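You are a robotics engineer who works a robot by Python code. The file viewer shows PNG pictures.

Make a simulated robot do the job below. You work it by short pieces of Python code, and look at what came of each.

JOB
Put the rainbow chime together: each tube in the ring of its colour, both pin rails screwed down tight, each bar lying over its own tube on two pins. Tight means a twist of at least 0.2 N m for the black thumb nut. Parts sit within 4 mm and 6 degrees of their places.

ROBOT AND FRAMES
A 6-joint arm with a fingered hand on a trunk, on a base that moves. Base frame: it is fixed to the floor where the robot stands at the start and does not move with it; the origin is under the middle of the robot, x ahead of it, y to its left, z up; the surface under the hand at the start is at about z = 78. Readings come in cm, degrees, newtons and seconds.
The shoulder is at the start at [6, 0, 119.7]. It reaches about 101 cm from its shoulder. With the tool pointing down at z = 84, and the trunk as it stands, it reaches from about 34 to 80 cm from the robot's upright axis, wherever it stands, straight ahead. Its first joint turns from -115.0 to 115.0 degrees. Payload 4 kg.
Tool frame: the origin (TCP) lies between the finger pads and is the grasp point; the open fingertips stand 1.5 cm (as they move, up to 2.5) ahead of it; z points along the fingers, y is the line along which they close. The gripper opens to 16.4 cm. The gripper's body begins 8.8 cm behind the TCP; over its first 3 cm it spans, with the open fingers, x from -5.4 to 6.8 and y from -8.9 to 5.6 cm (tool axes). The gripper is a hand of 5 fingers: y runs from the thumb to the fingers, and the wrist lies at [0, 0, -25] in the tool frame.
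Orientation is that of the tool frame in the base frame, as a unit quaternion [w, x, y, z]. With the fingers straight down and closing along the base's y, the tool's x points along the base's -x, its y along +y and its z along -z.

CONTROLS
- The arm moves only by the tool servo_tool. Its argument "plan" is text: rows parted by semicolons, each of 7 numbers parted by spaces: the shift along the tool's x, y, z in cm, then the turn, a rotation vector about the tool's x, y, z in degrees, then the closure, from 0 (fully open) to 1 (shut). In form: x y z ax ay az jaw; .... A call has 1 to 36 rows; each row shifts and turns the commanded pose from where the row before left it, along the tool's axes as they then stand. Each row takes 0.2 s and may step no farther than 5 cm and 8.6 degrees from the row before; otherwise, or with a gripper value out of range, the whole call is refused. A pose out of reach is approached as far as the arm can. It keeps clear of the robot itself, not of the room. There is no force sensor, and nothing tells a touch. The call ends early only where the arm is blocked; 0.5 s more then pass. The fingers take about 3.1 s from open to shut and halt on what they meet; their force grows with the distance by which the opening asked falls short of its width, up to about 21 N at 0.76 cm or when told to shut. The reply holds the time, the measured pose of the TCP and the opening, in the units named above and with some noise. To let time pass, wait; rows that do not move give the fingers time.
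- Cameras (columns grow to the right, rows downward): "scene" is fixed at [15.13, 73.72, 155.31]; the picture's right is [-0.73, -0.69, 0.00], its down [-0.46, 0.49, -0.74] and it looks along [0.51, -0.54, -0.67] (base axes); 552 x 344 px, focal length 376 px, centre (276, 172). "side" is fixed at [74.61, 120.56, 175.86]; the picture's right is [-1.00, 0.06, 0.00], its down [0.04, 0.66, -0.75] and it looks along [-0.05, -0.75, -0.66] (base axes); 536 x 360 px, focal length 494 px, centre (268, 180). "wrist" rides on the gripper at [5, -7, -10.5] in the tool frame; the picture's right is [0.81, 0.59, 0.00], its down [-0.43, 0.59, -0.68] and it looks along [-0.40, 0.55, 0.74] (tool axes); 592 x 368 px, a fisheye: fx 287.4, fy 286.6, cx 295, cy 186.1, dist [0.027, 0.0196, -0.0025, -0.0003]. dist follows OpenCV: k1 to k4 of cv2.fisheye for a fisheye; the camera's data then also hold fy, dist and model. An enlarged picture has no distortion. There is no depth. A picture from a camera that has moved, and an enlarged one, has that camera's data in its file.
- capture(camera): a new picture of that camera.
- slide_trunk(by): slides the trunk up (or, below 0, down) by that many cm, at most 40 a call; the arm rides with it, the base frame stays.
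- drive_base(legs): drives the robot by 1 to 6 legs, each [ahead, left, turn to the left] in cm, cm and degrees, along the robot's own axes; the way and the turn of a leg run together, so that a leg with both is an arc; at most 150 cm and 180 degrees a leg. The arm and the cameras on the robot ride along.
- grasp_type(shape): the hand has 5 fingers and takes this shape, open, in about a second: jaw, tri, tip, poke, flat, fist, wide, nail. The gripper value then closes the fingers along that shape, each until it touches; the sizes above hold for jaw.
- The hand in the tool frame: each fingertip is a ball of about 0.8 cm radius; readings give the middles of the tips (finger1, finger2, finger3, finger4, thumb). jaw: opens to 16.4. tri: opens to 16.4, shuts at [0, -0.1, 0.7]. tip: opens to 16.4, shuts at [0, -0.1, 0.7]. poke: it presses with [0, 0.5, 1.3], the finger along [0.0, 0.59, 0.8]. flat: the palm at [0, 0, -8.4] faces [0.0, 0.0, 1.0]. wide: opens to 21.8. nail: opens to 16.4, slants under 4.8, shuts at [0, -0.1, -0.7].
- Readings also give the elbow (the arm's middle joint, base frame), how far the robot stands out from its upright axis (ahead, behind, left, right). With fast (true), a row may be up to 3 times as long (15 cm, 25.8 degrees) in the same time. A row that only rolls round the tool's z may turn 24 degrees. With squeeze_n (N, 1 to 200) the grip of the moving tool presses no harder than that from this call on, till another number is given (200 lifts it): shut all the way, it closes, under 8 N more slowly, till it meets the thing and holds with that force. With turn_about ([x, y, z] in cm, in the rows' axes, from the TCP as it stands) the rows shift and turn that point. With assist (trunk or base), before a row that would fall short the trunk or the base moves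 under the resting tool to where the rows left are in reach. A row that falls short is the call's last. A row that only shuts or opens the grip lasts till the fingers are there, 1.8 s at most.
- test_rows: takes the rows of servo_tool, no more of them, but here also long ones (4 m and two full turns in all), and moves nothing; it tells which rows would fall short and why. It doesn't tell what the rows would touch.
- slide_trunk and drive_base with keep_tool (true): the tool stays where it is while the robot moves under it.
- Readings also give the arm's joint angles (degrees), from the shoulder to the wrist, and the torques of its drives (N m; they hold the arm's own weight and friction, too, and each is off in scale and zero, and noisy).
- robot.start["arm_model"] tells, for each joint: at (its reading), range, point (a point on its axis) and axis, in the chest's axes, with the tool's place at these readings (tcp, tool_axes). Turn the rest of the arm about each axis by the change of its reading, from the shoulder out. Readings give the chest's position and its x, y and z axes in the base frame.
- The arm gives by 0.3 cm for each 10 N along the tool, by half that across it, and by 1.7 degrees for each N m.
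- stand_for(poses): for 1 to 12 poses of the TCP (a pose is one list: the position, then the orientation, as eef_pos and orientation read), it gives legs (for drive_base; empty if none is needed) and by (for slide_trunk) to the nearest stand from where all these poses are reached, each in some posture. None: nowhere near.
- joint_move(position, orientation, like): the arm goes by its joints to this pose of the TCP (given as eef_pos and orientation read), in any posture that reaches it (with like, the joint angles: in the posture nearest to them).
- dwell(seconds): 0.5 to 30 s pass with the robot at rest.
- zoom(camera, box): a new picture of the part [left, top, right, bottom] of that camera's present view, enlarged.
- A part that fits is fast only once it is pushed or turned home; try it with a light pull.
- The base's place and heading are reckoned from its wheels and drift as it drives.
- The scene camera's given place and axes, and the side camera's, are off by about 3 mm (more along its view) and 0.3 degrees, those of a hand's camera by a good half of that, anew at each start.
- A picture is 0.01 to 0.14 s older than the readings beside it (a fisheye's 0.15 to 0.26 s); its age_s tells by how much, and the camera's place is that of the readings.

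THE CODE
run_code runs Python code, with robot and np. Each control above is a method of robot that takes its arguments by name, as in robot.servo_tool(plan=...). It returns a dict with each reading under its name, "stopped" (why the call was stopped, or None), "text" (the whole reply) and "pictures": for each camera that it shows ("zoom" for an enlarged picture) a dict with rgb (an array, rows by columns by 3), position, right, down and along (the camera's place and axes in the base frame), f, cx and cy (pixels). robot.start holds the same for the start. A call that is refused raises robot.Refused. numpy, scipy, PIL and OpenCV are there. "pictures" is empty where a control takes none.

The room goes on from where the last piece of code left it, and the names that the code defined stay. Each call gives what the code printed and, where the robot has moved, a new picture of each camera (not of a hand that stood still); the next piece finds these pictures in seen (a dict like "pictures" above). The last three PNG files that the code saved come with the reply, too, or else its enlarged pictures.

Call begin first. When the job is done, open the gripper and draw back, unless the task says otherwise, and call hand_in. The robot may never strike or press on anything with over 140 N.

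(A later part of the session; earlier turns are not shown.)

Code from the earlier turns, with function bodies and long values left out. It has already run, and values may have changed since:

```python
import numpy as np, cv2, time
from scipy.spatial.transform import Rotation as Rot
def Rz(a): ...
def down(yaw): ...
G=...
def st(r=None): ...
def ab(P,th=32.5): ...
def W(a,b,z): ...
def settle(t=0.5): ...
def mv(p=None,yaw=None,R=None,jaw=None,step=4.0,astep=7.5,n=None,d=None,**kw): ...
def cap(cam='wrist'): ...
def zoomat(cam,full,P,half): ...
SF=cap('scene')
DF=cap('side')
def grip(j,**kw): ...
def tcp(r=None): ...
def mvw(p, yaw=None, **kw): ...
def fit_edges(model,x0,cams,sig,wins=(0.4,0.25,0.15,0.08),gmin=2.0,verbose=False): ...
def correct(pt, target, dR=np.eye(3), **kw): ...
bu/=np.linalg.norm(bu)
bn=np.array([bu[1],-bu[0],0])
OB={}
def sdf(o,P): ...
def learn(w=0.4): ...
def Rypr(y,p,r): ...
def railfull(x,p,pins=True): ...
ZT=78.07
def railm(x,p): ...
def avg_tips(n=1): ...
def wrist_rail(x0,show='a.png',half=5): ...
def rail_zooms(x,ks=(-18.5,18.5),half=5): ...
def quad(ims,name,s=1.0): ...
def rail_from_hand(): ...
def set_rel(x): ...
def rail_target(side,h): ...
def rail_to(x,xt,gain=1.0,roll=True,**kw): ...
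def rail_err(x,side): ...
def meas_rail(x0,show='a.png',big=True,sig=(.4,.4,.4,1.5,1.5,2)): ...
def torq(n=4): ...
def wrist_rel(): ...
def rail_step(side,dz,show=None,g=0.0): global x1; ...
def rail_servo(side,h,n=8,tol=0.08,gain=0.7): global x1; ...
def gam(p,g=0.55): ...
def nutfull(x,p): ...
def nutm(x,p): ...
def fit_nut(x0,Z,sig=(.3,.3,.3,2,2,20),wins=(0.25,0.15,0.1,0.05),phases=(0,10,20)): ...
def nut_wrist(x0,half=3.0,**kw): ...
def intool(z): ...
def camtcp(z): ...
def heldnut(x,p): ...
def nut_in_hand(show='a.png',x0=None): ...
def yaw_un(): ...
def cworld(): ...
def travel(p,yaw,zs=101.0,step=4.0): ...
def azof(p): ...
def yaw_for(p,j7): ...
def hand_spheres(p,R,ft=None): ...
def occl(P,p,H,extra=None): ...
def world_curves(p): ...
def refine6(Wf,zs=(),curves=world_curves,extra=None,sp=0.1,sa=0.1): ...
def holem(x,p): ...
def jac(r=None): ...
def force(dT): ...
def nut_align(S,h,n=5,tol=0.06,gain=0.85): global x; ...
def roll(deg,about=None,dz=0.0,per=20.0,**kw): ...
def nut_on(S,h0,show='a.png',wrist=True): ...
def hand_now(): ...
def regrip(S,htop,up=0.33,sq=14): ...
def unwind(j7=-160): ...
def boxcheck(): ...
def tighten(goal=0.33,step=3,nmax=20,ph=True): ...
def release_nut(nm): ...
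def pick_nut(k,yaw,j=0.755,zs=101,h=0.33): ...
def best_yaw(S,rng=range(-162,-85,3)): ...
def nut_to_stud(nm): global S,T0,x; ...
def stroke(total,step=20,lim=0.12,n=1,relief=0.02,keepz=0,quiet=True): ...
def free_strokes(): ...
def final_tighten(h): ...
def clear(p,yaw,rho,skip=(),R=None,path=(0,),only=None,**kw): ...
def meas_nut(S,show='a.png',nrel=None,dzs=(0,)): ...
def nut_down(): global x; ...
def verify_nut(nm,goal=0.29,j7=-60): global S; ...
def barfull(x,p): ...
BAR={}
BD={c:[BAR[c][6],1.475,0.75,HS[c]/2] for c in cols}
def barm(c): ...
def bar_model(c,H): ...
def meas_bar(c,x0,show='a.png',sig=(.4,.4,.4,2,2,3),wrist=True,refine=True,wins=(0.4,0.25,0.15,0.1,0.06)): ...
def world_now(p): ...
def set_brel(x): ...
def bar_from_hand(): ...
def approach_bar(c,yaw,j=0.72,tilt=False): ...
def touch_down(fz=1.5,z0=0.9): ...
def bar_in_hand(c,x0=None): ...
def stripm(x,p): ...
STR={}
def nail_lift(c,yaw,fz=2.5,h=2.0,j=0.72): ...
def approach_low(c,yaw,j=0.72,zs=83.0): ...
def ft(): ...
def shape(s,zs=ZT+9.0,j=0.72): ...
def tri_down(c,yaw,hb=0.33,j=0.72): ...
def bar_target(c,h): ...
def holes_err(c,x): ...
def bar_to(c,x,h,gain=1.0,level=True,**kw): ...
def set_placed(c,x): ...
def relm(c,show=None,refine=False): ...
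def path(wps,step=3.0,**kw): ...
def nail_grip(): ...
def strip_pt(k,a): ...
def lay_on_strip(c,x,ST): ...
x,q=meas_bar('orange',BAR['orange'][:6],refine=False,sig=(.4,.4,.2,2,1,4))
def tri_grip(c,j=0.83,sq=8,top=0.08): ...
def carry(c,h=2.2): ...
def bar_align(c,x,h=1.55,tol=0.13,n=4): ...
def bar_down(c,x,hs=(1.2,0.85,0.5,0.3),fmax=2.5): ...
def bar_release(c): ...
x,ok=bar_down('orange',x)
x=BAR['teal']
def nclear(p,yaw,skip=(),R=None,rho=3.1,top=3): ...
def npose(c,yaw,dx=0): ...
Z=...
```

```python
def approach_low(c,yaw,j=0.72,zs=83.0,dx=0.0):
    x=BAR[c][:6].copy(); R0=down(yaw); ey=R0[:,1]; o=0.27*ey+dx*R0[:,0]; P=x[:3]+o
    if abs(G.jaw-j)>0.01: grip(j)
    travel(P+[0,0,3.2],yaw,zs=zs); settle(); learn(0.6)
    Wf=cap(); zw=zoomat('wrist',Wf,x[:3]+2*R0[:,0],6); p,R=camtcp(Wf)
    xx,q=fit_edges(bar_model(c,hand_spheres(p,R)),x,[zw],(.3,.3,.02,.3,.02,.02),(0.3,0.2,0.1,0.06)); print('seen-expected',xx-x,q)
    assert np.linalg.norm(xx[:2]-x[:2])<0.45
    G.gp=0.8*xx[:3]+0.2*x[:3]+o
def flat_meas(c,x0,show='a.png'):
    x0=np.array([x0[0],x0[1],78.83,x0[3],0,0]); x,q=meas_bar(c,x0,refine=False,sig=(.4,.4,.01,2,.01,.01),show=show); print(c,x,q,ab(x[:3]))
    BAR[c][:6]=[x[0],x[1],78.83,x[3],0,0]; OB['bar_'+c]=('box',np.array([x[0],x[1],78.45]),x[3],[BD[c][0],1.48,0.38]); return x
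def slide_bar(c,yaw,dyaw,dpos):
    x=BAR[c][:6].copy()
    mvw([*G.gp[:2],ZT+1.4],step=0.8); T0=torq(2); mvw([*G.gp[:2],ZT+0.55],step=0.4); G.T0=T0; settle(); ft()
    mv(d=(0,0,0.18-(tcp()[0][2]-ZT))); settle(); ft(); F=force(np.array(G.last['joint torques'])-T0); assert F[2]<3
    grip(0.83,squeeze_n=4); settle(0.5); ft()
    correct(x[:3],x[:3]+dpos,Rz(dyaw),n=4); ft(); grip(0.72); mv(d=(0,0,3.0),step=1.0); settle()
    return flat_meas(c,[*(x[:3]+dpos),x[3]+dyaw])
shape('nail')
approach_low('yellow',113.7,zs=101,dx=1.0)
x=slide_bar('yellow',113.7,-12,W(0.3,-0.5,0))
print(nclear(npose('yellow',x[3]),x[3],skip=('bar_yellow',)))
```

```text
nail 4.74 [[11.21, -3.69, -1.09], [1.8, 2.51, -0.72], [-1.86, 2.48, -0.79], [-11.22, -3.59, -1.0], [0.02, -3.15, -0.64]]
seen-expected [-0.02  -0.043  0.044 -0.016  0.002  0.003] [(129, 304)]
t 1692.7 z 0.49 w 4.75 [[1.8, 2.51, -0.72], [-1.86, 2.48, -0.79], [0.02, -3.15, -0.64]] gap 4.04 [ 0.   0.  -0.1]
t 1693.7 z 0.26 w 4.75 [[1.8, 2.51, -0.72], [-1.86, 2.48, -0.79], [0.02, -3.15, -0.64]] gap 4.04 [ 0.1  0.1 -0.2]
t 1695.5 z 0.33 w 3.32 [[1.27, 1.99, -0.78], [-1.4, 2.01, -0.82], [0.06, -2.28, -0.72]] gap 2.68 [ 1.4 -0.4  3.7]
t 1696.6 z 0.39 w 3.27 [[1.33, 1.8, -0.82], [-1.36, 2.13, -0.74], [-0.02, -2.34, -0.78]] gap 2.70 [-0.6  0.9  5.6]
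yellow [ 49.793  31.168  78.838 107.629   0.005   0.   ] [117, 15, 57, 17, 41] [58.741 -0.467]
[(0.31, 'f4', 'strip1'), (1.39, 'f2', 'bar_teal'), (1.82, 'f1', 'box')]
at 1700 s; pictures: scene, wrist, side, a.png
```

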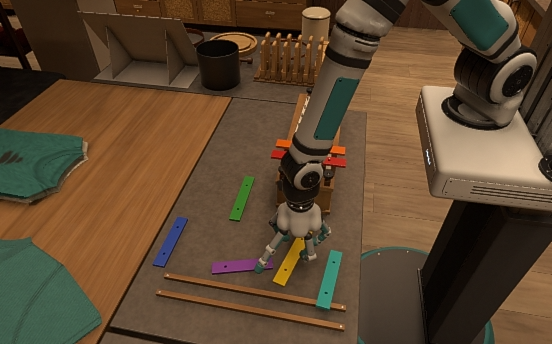

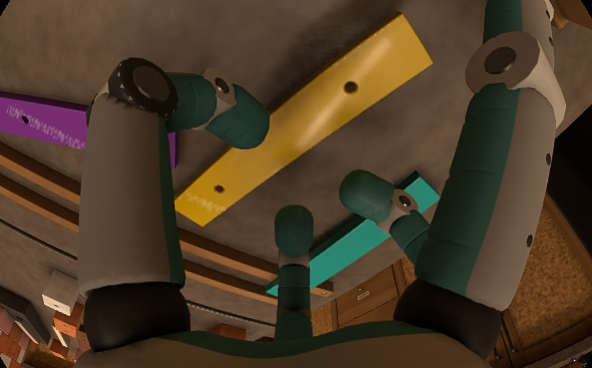

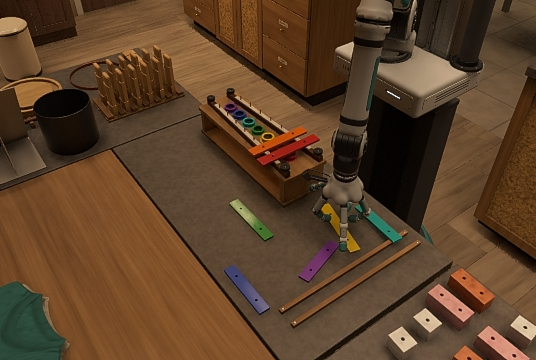

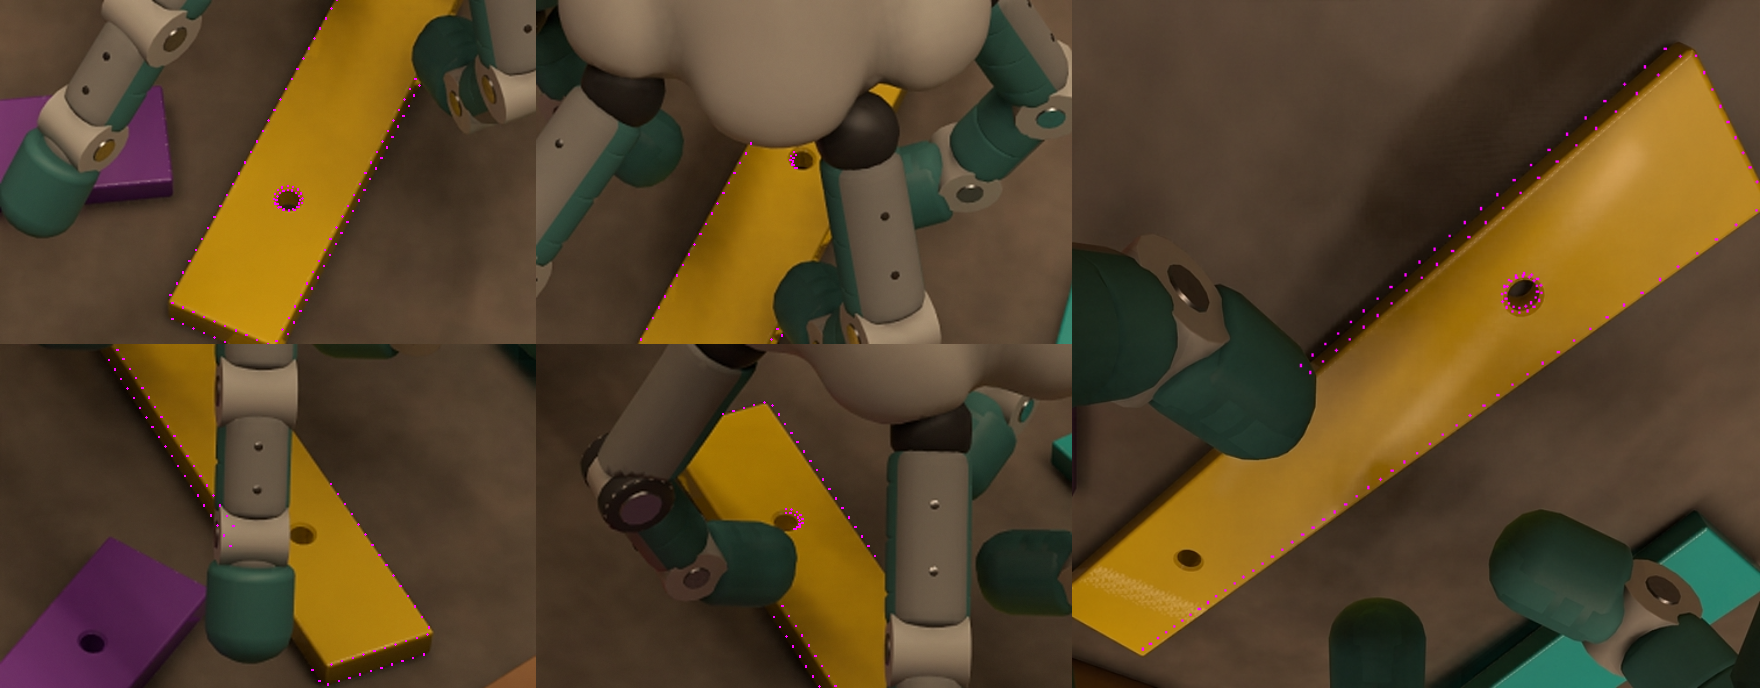

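```python
x=flat_meas('yellow',x,show=None)
yw=x[3]; print(nclear(npose('yellow',yw,0.3),yw,skip=('bar_yellow',)))
approach_low('yellow',yw,zs=81,dx=0.3)
def touch_down(fz=2.2,z0=0.5):
    mvw([*G.gp[:2],ZT+z0+0.8],step=0.8); T0=torq(3); mvw([*G.gp[:2],ZT+z0],step=0.4)
    for k in range(12):
        T=torq(2); F=force(T-T0); z=tcp()[0][2]-ZT; print('  z %.2f'%z,F.round(1))
        if F[2]>fz: break
        mv(d=(0,0,-0.11))
    G.T0=T0; assert z<0.2,'touched early'
touch_down(); nail_grip()
c0=cworld(); ST=strip_pt(1,72); ey=down(32.42)[:,1]; E=ST+0.3*ey
path([([*c0[:2],ZT+2.7],yw,0.8),(W(64,3,ZT+2.7),70),([*E[:2],ZT+2.7],32.42,2.5)]); ft()
assert G.last['gripper_width']>2.8
G.b_c=np.array([-0.3,-0.3,-0.72]); G.b_R=down(0).T
mvw([*E[:2],79.19+0.7],step=0.5); ft()
x=relm('yellow','a.png'); print(ab(x[:3]),ab(ST)); st()
```

```text
yellow [ 49.81   31.169  78.837 107.791   0.006  -0.   ] [126, 42, 93, 46, 32] [58.756 -0.475]
[(0.59, 'f4', 'strip1'), (1.38, 'f2', 'bar_teal'), (1.52, 'f1', 'box')]
seen-expected [0.013 0.033 0.051 0.188 0.005 0.003] [(133, 304)]
  z 0.41 [ 0.   0.2 -0.6]
  z 0.33 [-0.1  0.  -0.4]
  z 0.35 [-0.   0.1 -0.1]
  z 0.32 [ 0.1  0.1 -0.7]
  z 0.14 [ 0.1  0.1 -0.8]
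  z 0.08 [-0.4  0.2  0.7]
  z 0.01 [-0.7  0.1  4.3]
t 1715.2 z 0.05 w 3.16 [[1.28, 1.9, -0.8], [-1.4, 1.91, -0.92], [-0.01, -2.43, -0.81]] gap 2.73 [0.7 0.  3.2]
t 1718.9 z 2.71 w 3.09 [[1.36, 1.83, -0.77], [-1.31, 1.88, -0.82], [-0.01, -2.43, -0.81]] gap 2.69 [ -0.3   0.4 -11.4]
t 1719.6 z 1.92 w 3.09 [[1.34, 1.79, -0.79], [-1.31, 1.88, -0.82], [-0.01, -2.43, -0.81]] gap 2.67 [ -0.1   0.1 -11.5]
t 1719.6 [54.88 48.45 80.52 33.32  2.72 -4.63] [37, 83, 120, 13, 42] in hand [-0.35 -0.37 -0.58] [ 0.5  3.1 -4.5] w 3.09
[72.323 11.374] [72.    11.406]
t 1719.6 pos [54.71 48.37 79.95] yaw 32.41 tilt 0.23 w 3.09 J [-35.2, 60.0, 0.0, 80.7, -0.4, 38.9, -53.6] T [-0.21, -26.14, -0.07, -6.92, -0.1, 0.07, 0.04]
at 1720 s; pictures: scene, wrist, side, a.png
```

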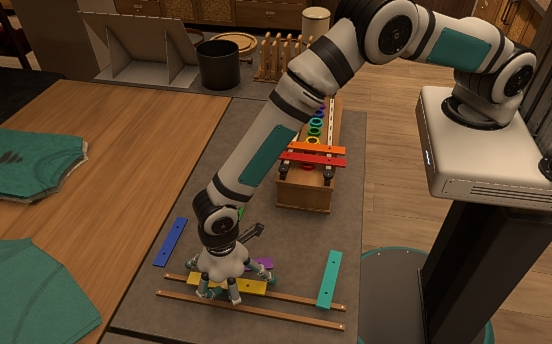

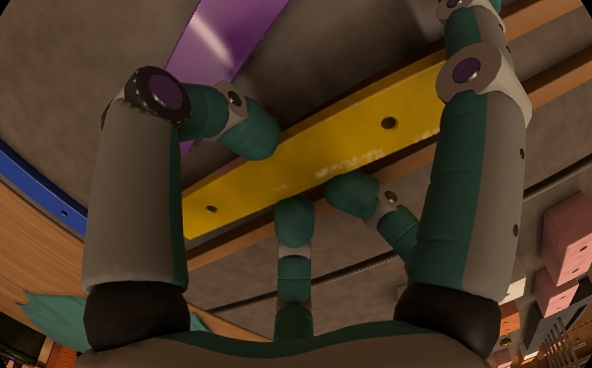

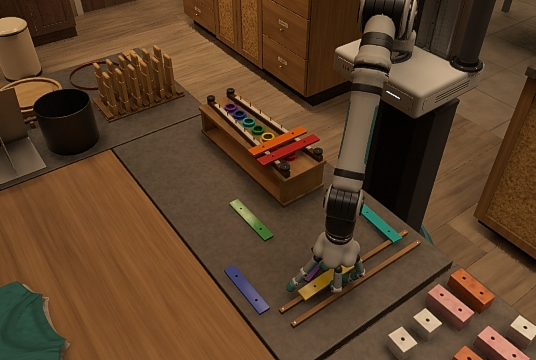

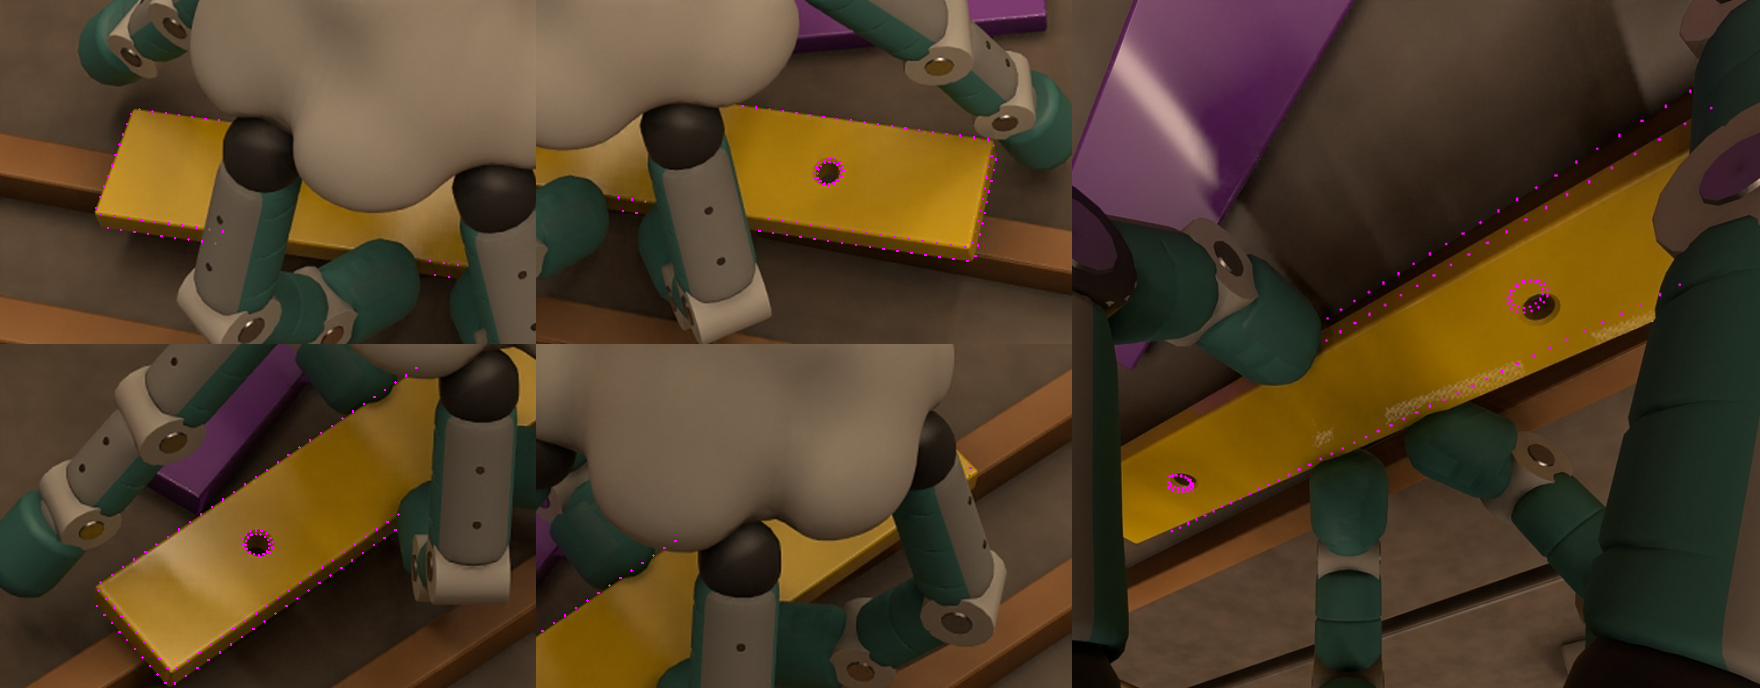

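```python
x=lay_on_strip('yellow',x,ST)
BAR['yellow'][:6]=[*x[:2],79.97,x[3],0,0]
shape('tri')
tri_down('yellow',x[3],hb=0.12)
x,q=meas_bar('yellow',BAR['yellow'][:6],refine=False,sig=(.4,.4,.2,2,1,4)); print(x,q); set_brel(x); print(G.b_c)
```

```text
t 1720.3 z 1.51 w 3.12 [[1.34, 1.79, -0.79], [-1.31, 1.88, -0.82], [-0.01, -2.43, -0.81]] gap 2.67 [ 0.3 -0.1 -9. ]
t 1720.3 [54.8  48.56 80.21 32.88  0.95 -7.32] [31, 100, 118, 12, 103] in hand [-0.31 -0.31 -0.67] [ 0.1  1.3 -7.2] w 3.12
t 1720.9 z 1.23 w 3.18 [[1.31, 1.77, -0.74], [-1.31, 1.88, -0.82], [-0.01, -2.43, -0.81]] gap 2.65 [-0.4 -0.  -6.2]
t 1720.9 [54.84 48.51 80.09 33.16  0.25 -6.17] [33, 98, 121, 16, 107] in hand [-0.36 -0.28 -0.69] [ 0.5  0.6 -6. ] w 3.18
t 1722.4 z 1.06 w 4.7 [[1.81, 2.45, -0.73], [-1.81, 2.49, -0.78], [-0.03, -3.05, -0.67]] gap 3.92 [ -0.    0.3 -10.5]
[54.788 48.559 80.304 33.043  0.209  0.352] [34, 111, 99, 25, 118] [0.299 0.111]
Traceback (most recent call last):
  File "code128", line 1, in <module>
    x=lay_on_strip('yellow',x,ST)
  File "code121", line 8, in lay_on_strip
    assert abs(x[5])<3 and abs(x[2]-79.95)<0.2
           ^^^^^^^^^^^^^^^^^^^^^^^^^^^^^^^^^^^
AssertionError
at 1723 s; pictures: scene, wrist, side, a.png
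```

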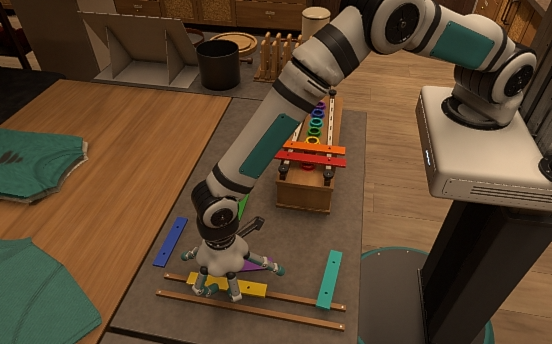

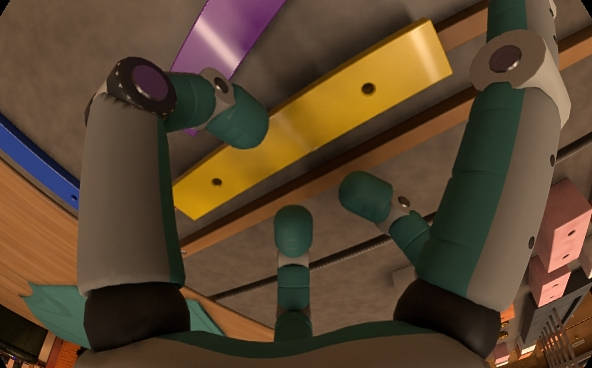

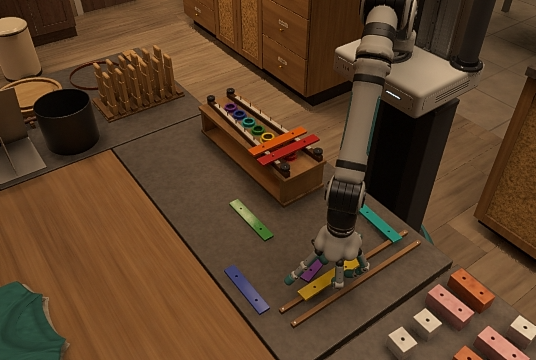

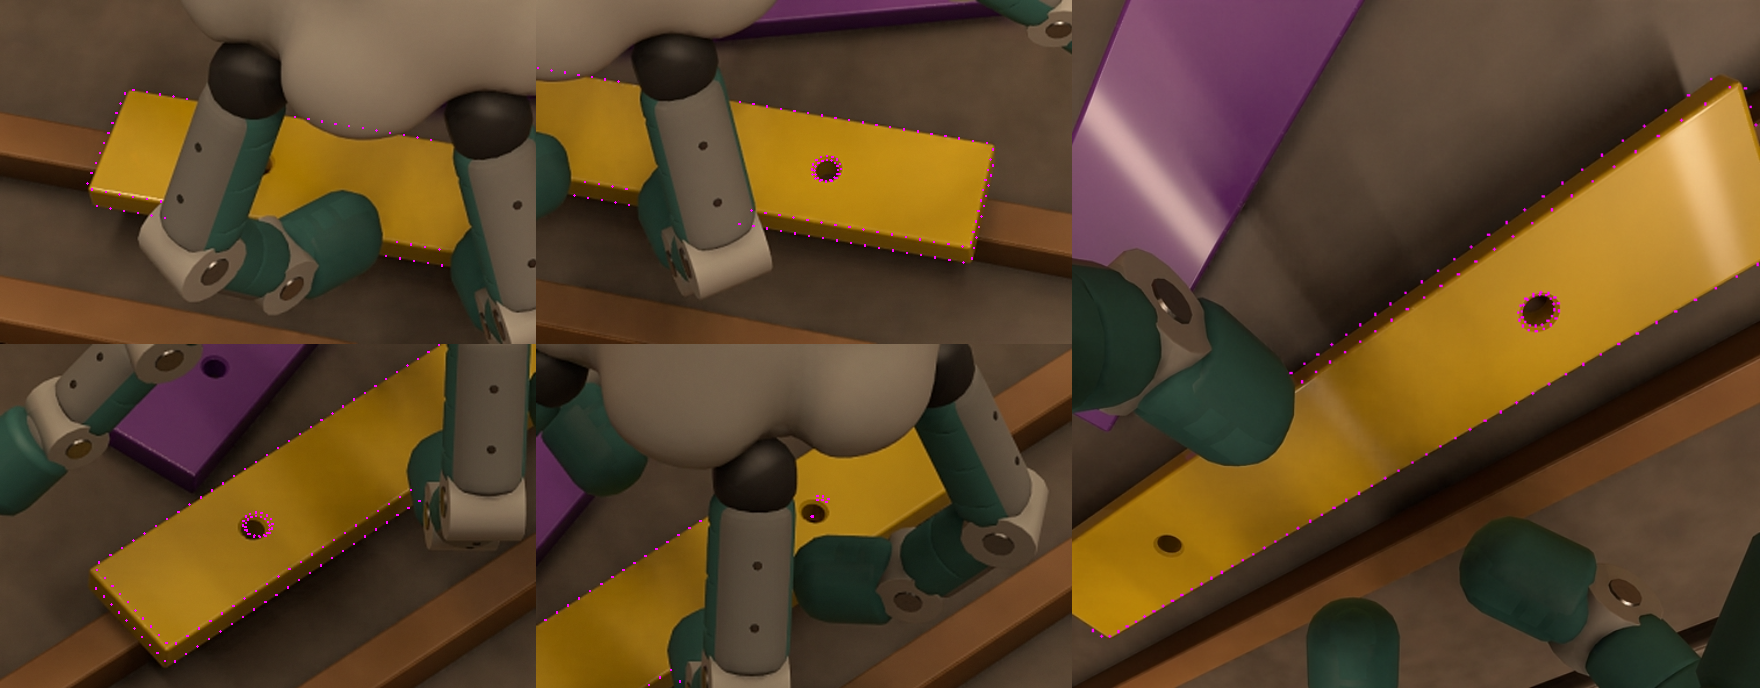

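```python
settle()
def strip_meas(c,x,show='a.png'):
    x0=np.array([*x[:2],79.98,x[3],0,0]); x,q=meas_bar(c,x0,refine=False,sig=(.4,.4,.03,2,.1,2),show=show); print(x,q,ab(x[:3])-ab(ST))
    assert abs(x[5])<3 and abs(x[2]-79.98)<0.15
    BAR[c][:6]=[*x[:2],79.98,x[3],0,0]; return x
def lay_on_strip(c,x,ST):
    ex=Rz(32.42)[:,1]; e=(ST-x[:3])@ex
    mv(d=e*ex*(abs(e)>0.08)+[0,0,79.19+0.76+0.08-x[2]],step=0.4); ft(); x=relm(c)
    if x[2]>79.19+0.76+0.3: mv(d=(0,0,79.19+0.76+0.08-x[2])); ft(); x=relm(c)
    e=(ST-x[:3])@ex; assert abs(e)<0.3,e
    grip(0.72); ft(); mv(d=(0,0,3.0),step=1.0); settle()
    return strip_meas(c,x)
x=strip_meas('yellow',x,'b.png')
shape('tri')
tri_down('yellow',x[3],hb=0.12)
x,q=meas_bar('yellow',BAR['yellow'][:6],refine=False,sig=(.4,.4,.2,2,1,4)); print(x,q); set_brel(x); print(G.b_c)
```

```text
[54.9   48.565 80.19  33.069  0.211  0.053] [35, 90, 127, 30, 101] [0.396 0.056]
Traceback (most recent call last):
  File "code129", line 13, in <module>
    x=strip_meas('yellow',x,'b.png')
  File "code129", line 4, in strip_meas
    assert abs(x[5])<3 and abs(x[2]-79.98)<0.15
           ^^^^^^^^^^^^^^^^^^^^^^^^^^^^^^^^^^^^
AssertionError
at 1724 s; pictures: scene, wrist, side, b.png
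```

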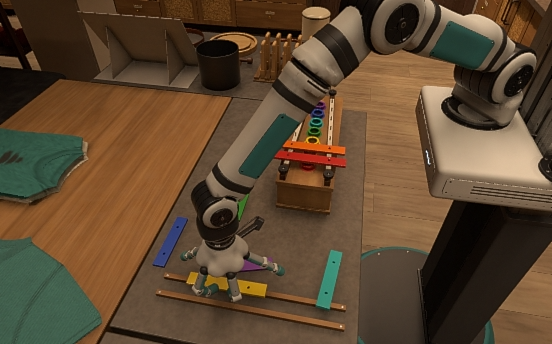

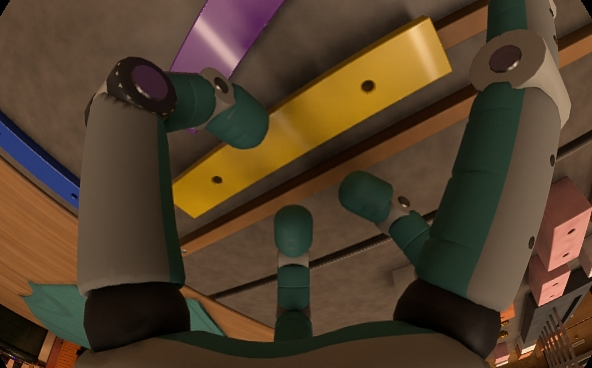

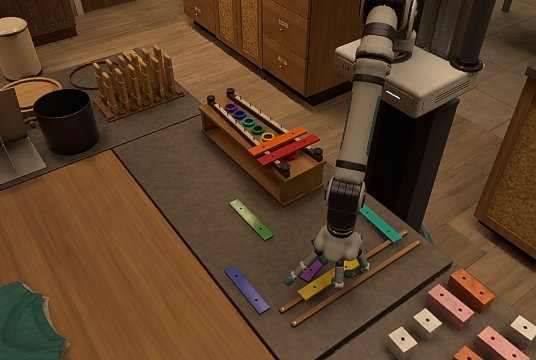

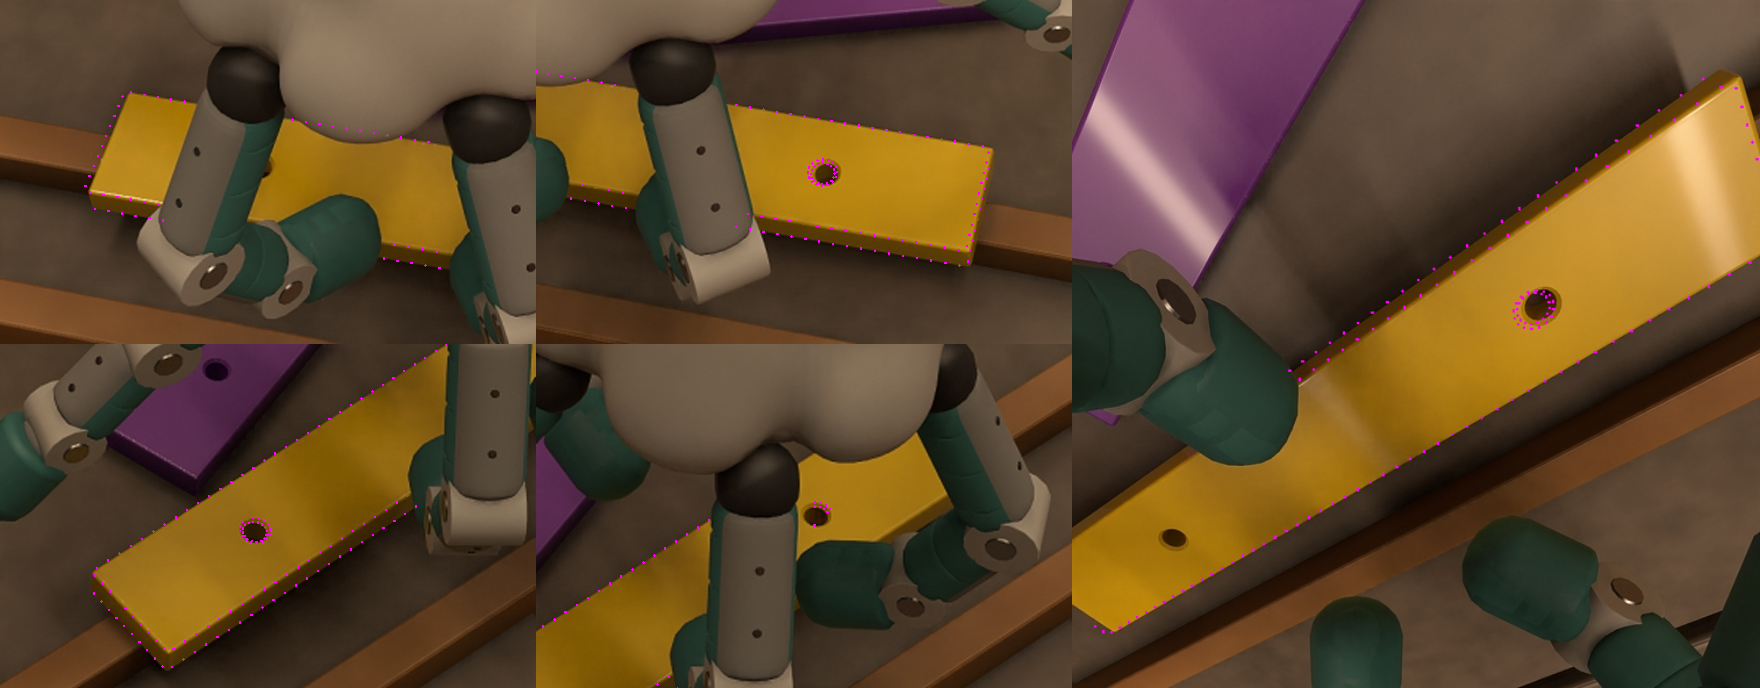

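```python
def strip_meas(c,x,show='a.png'):
    x0=np.array([*x[:2],79.98,x[3],0,0]); x,q=meas_bar(c,x0,refine=False,wrist=False,sig=(.4,.4,.05,2,.1,2),show=show); print(x,q,ab(x[:3])-ab(ST))
    assert abs(x[5])<3 and abs(x[2]-79.98)<0.15
    BAR[c][:6]=[*x[:2],79.98,x[3],0,0]; return x
x=strip_meas('yellow',x,'b.png')
shape('tri')
tri_down('yellow',x[3],hb=0.12)
x,q=meas_bar('yellow',BAR['yellow'][:6],refine=False,sig=(.4,.4,.2,2,1,4)); print(x,q); set_brel(x); print(G.b_c)
```

```text
[54.9   48.455 80.029 33.212  0.079  0.094] [42, 110, 127, 32] [ 0.337 -0.037]
tri 4.71 [[11.25, -3.55, -1.1], [1.79, 2.5, 0.55], [-1.75, 2.47, 0.64], [-11.34, -3.76, -1.05], [-0.08, -3.12, 0.59]]
seen-expected [-0.017 -0.09   0.092  0.083 -0.003  0.001] [(157, 304)]
t 1736.6 z 1.99 w 4.71 [[1.79, 2.5, 0.55], [-1.75, 2.47, 0.64], [-0.08, -3.12, 0.59]] gap 4.01 [-0.   0.1 -0.2]
tips z over bar bottom [0.272 0.2   0.262] y [ 2.7    2.669 -2.921]
[54.901 48.457 80.034 33.211  0.056  0.497] [45, 112, 121, 39, 163]
[-0.058 -0.127  0.068]
at 1737 s; pictures: scene, wrist, side, b.png, a.png
```

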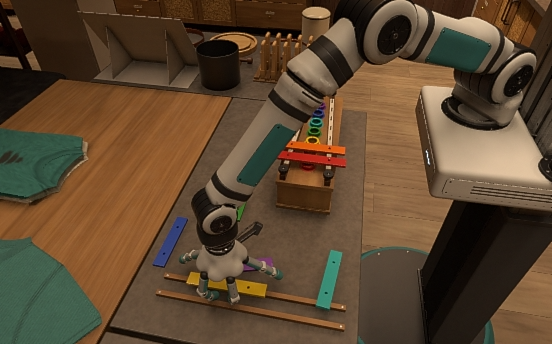

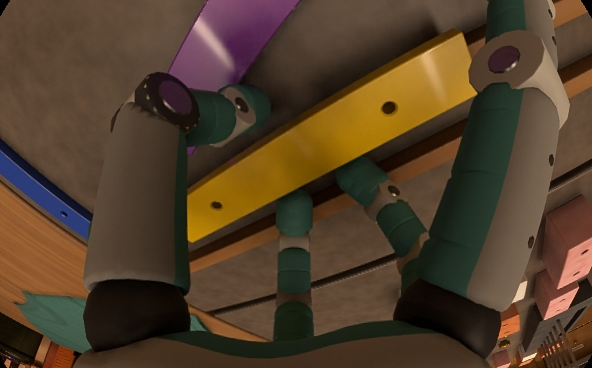

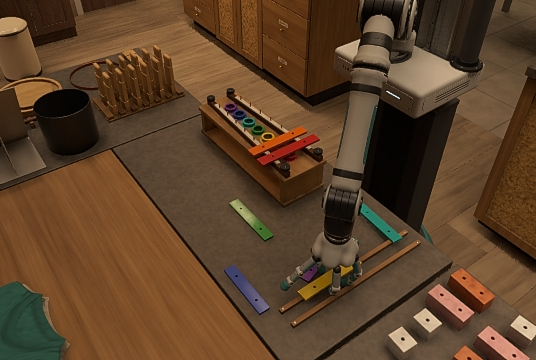

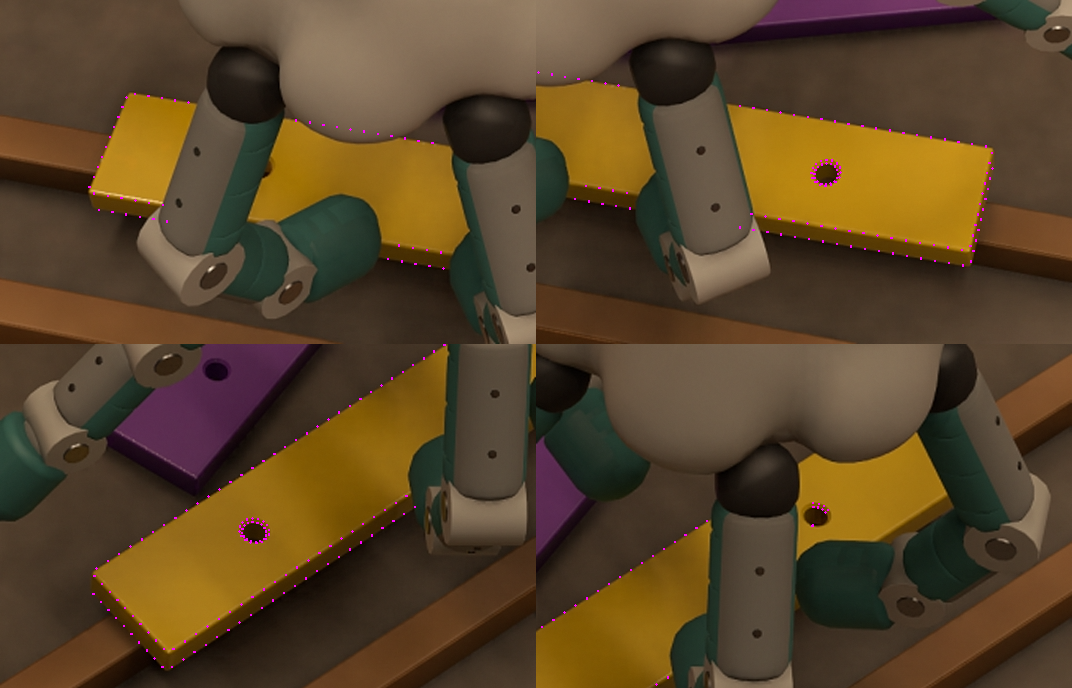

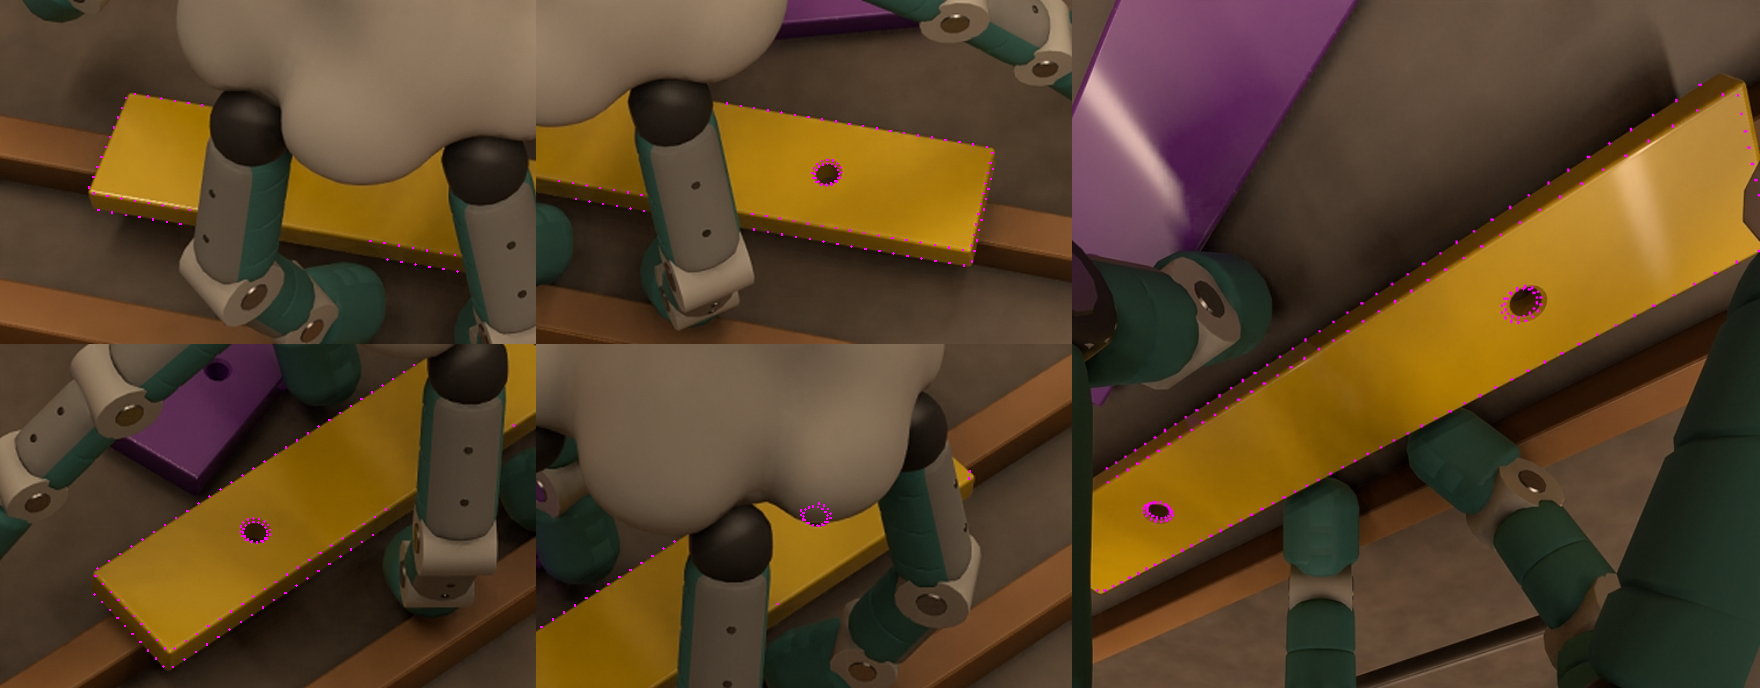

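```python
def tri_grip(c,j=0.83,sq=8,top=0.04):
    for i in range(2):
        p,R=tcp(); e=G.b_c-np.array([0,-0.25,top])
        if abs(e[0])<0.25 and abs(e[1])<0.16 and abs(e[2])<0.1: break
        mv(d=0.8*R@e); settle(); x,q=meas_bar(c,BAR[c][:6],refine=False,sig=(.4,.4,.2,2,1,4),show=None); set_brel(x); print('pre',G.b_c.round(2))
    G.T0=torq(1)
    grip(j,squeeze_n=sq); settle(1.0); ft()
    mv(d=(0,0,0.6),step=0.3); ft(); relm(c); settle(1.0); ft(); x=relm(c,'a.png')
    assert 2.85<G.last['gripper_width']<3.45 and -0.2<G.b_c[2]<0.25 and abs(Rot.from_matrix(down(0)@G.b_R).as_euler('ZYX',degrees=True)[2])<5
    return x
def bar_down(c,x,hs=(0.9,0.4),fmax=3.0):
    G.T0=np.array(G.last['joint torques'])
    for h in hs:
        e=holes_err(c,x); m=e.mean(0); lat=-(m[0]*bn+m[1]*bu)*0.5 if np.hypot(*m[:2])>0.06 else np.zeros(3)
        if m[2]<h+0.1: continue
        mv(d=lat+[0,0,max(h-m[2],-0.7)],step=0.35); T=torq(1); F=force(T-G.T0)
        x=relm(c,'b.png',refine=True); e=holes_err(c,x); print('   F',F.round(1),'dT',(T-G.T0)[3:].round(2),e.tolist())
        if e[:,2].max()<0.6: return x,True
        if F[2]>fmax or abs(x[4])>2.5 or abs(x[5])>6: print('STOP'); return x,False
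    return x,holes_err(c,x)[:,2].max()<0.7
x=tri_grip('yellow')
carry('yellow')
x=relm('yellow','a.png',refine=True); print(holes_err('yellow',x))
x=bar_align('yellow',x)
```

```text
t 1739.6 z 1.97 w 3.23 [[1.32, 1.87, 0.58], [-1.13, 1.78, 0.59], [0.02, -2.27, 0.6]] gap 2.50 [ 0.1 -0.2 -0.6]
t 1740.4 z 2.64 w 3.21 [[1.36, 1.74, 0.6], [-1.34, 1.76, 0.64], [0.06, -2.38, 0.58]] gap 2.53 [ 0.1  0.2 -0.7]
t 1740.4 [54.94 48.38 80.66 32.25 -0.35  0.87] [39, 101, 118, 36, 112] in hand [ 0.02 -0.25  0.  ] [-0.9  0.1  1. ] w 3.21
t 1741.4 z 2.62 w 3.21 [[1.36, 1.74, 0.6], [-1.34, 1.76, 0.64], [0.06, -2.38, 0.58]] gap 2.53 [ 0.1 -0.1 -1. ]
t 1741.4 [54.96 48.37 80.68 32.33 -0.5   0.62] [40, 105, 109, 35, 117] in hand [ 0.   -0.27 -0.04] [-0.8 -0.1  0.8] w 3.21
w 3.32
t 1749.7 [67.46  4.1  93.59 32.36  0.36 -1.11] [89, 98, 117, 49, 131] in hand [-0.   -0.22 -0.05] [-0.4  0.2 -1.1] w 3.32
[[ 0.12 -0.16  2.26]
 [ 0.03 -0.1   2.32]]
t 1751.0 [67.28  4.2  92.77 32.62  0.16 -0.79] [90, 95, 121, 57, 116] in hand [ 0.   -0.24 -0.04] [-0.4  0.2 -0.8] w 3.23
[[0.03, 0.06, 1.46], [-0.07, 0.06, 1.49]]
at 1751 s; pictures: scene, wrist, side, a.png
```

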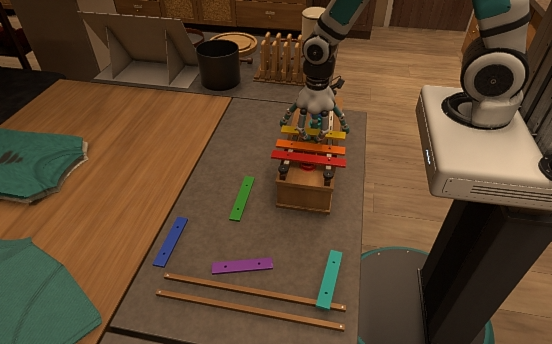

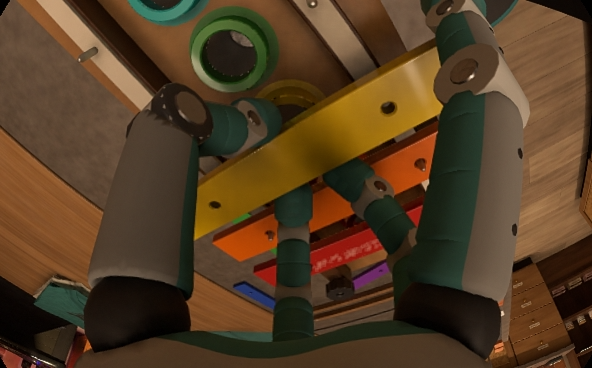

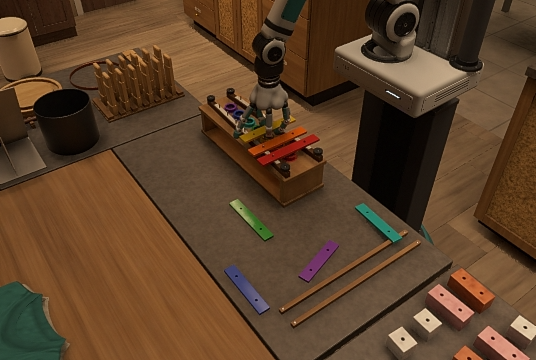

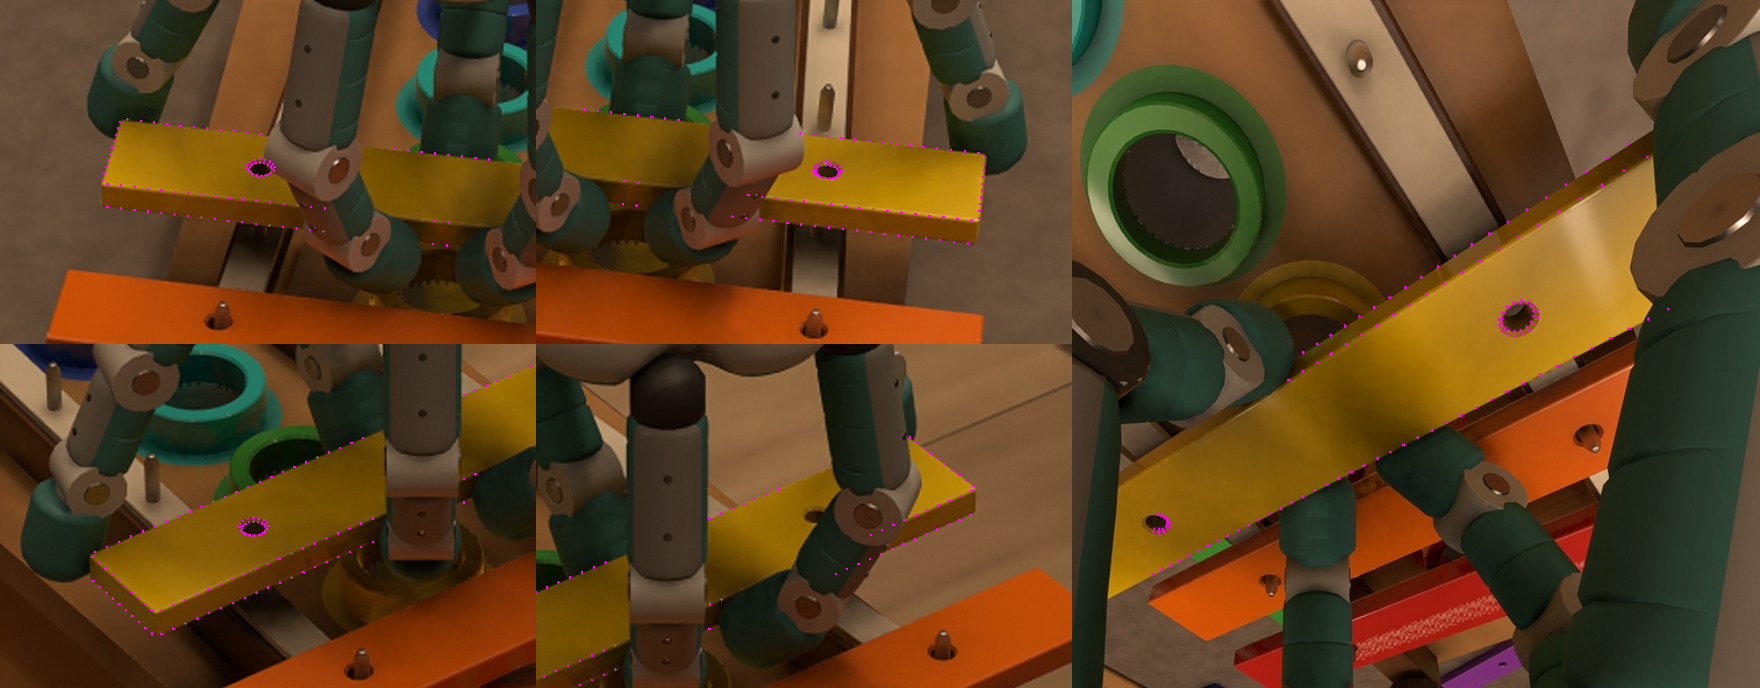

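```python
x,ok=bar_down('yellow',x); print(ok)
if ok: bar_release('yellow')
```

```text
t 1752.5 [67.27  4.17 91.98 32.65  0.73 -0.67] [93, 95, 121, 53, 112] in hand [-0.02 -0.22  0.15] [-0.5  0.7 -0.7] w 2.97
   F [ 0.5  0.4 -0.8] dT [ 0.34 -0.03  0.15  0.03] [[-0.0, 0.04, 0.62], [-0.09, 0.04, 0.75]]
t 1753.8 [67.26  4.18 91.46 32.61 -0.15 -0.16] [91, 89, 116, 54, 103] in hand [-0.02 -0.21  0.39] [-0.5 -0.2 -0.2] w 2.93
   F [ 0.4  0.1 -0.1] dT [ 0.17 -0.01  0.1   0.01] [[0.01, 0.06, 0.17], [-0.08, 0.06, 0.15]]
True
t 1755.3 z 13.92 w 3.74 [[1.48, 2.07, 0.61], [-1.48, 2.07, 0.6], [0.05, -2.71, 0.7]] gap 3.18 [ 0.3 -0.4  0.5]
yellow [67.273  4.158 91.342 33.223  0.007 -0.182] [124, 119, 138, 92, 132] [[0.0, 0.08, 0.04], [-0.09, -0.02, 0.05]]
at 1757 s; pictures: scene, wrist, side, b.png, c.png
```

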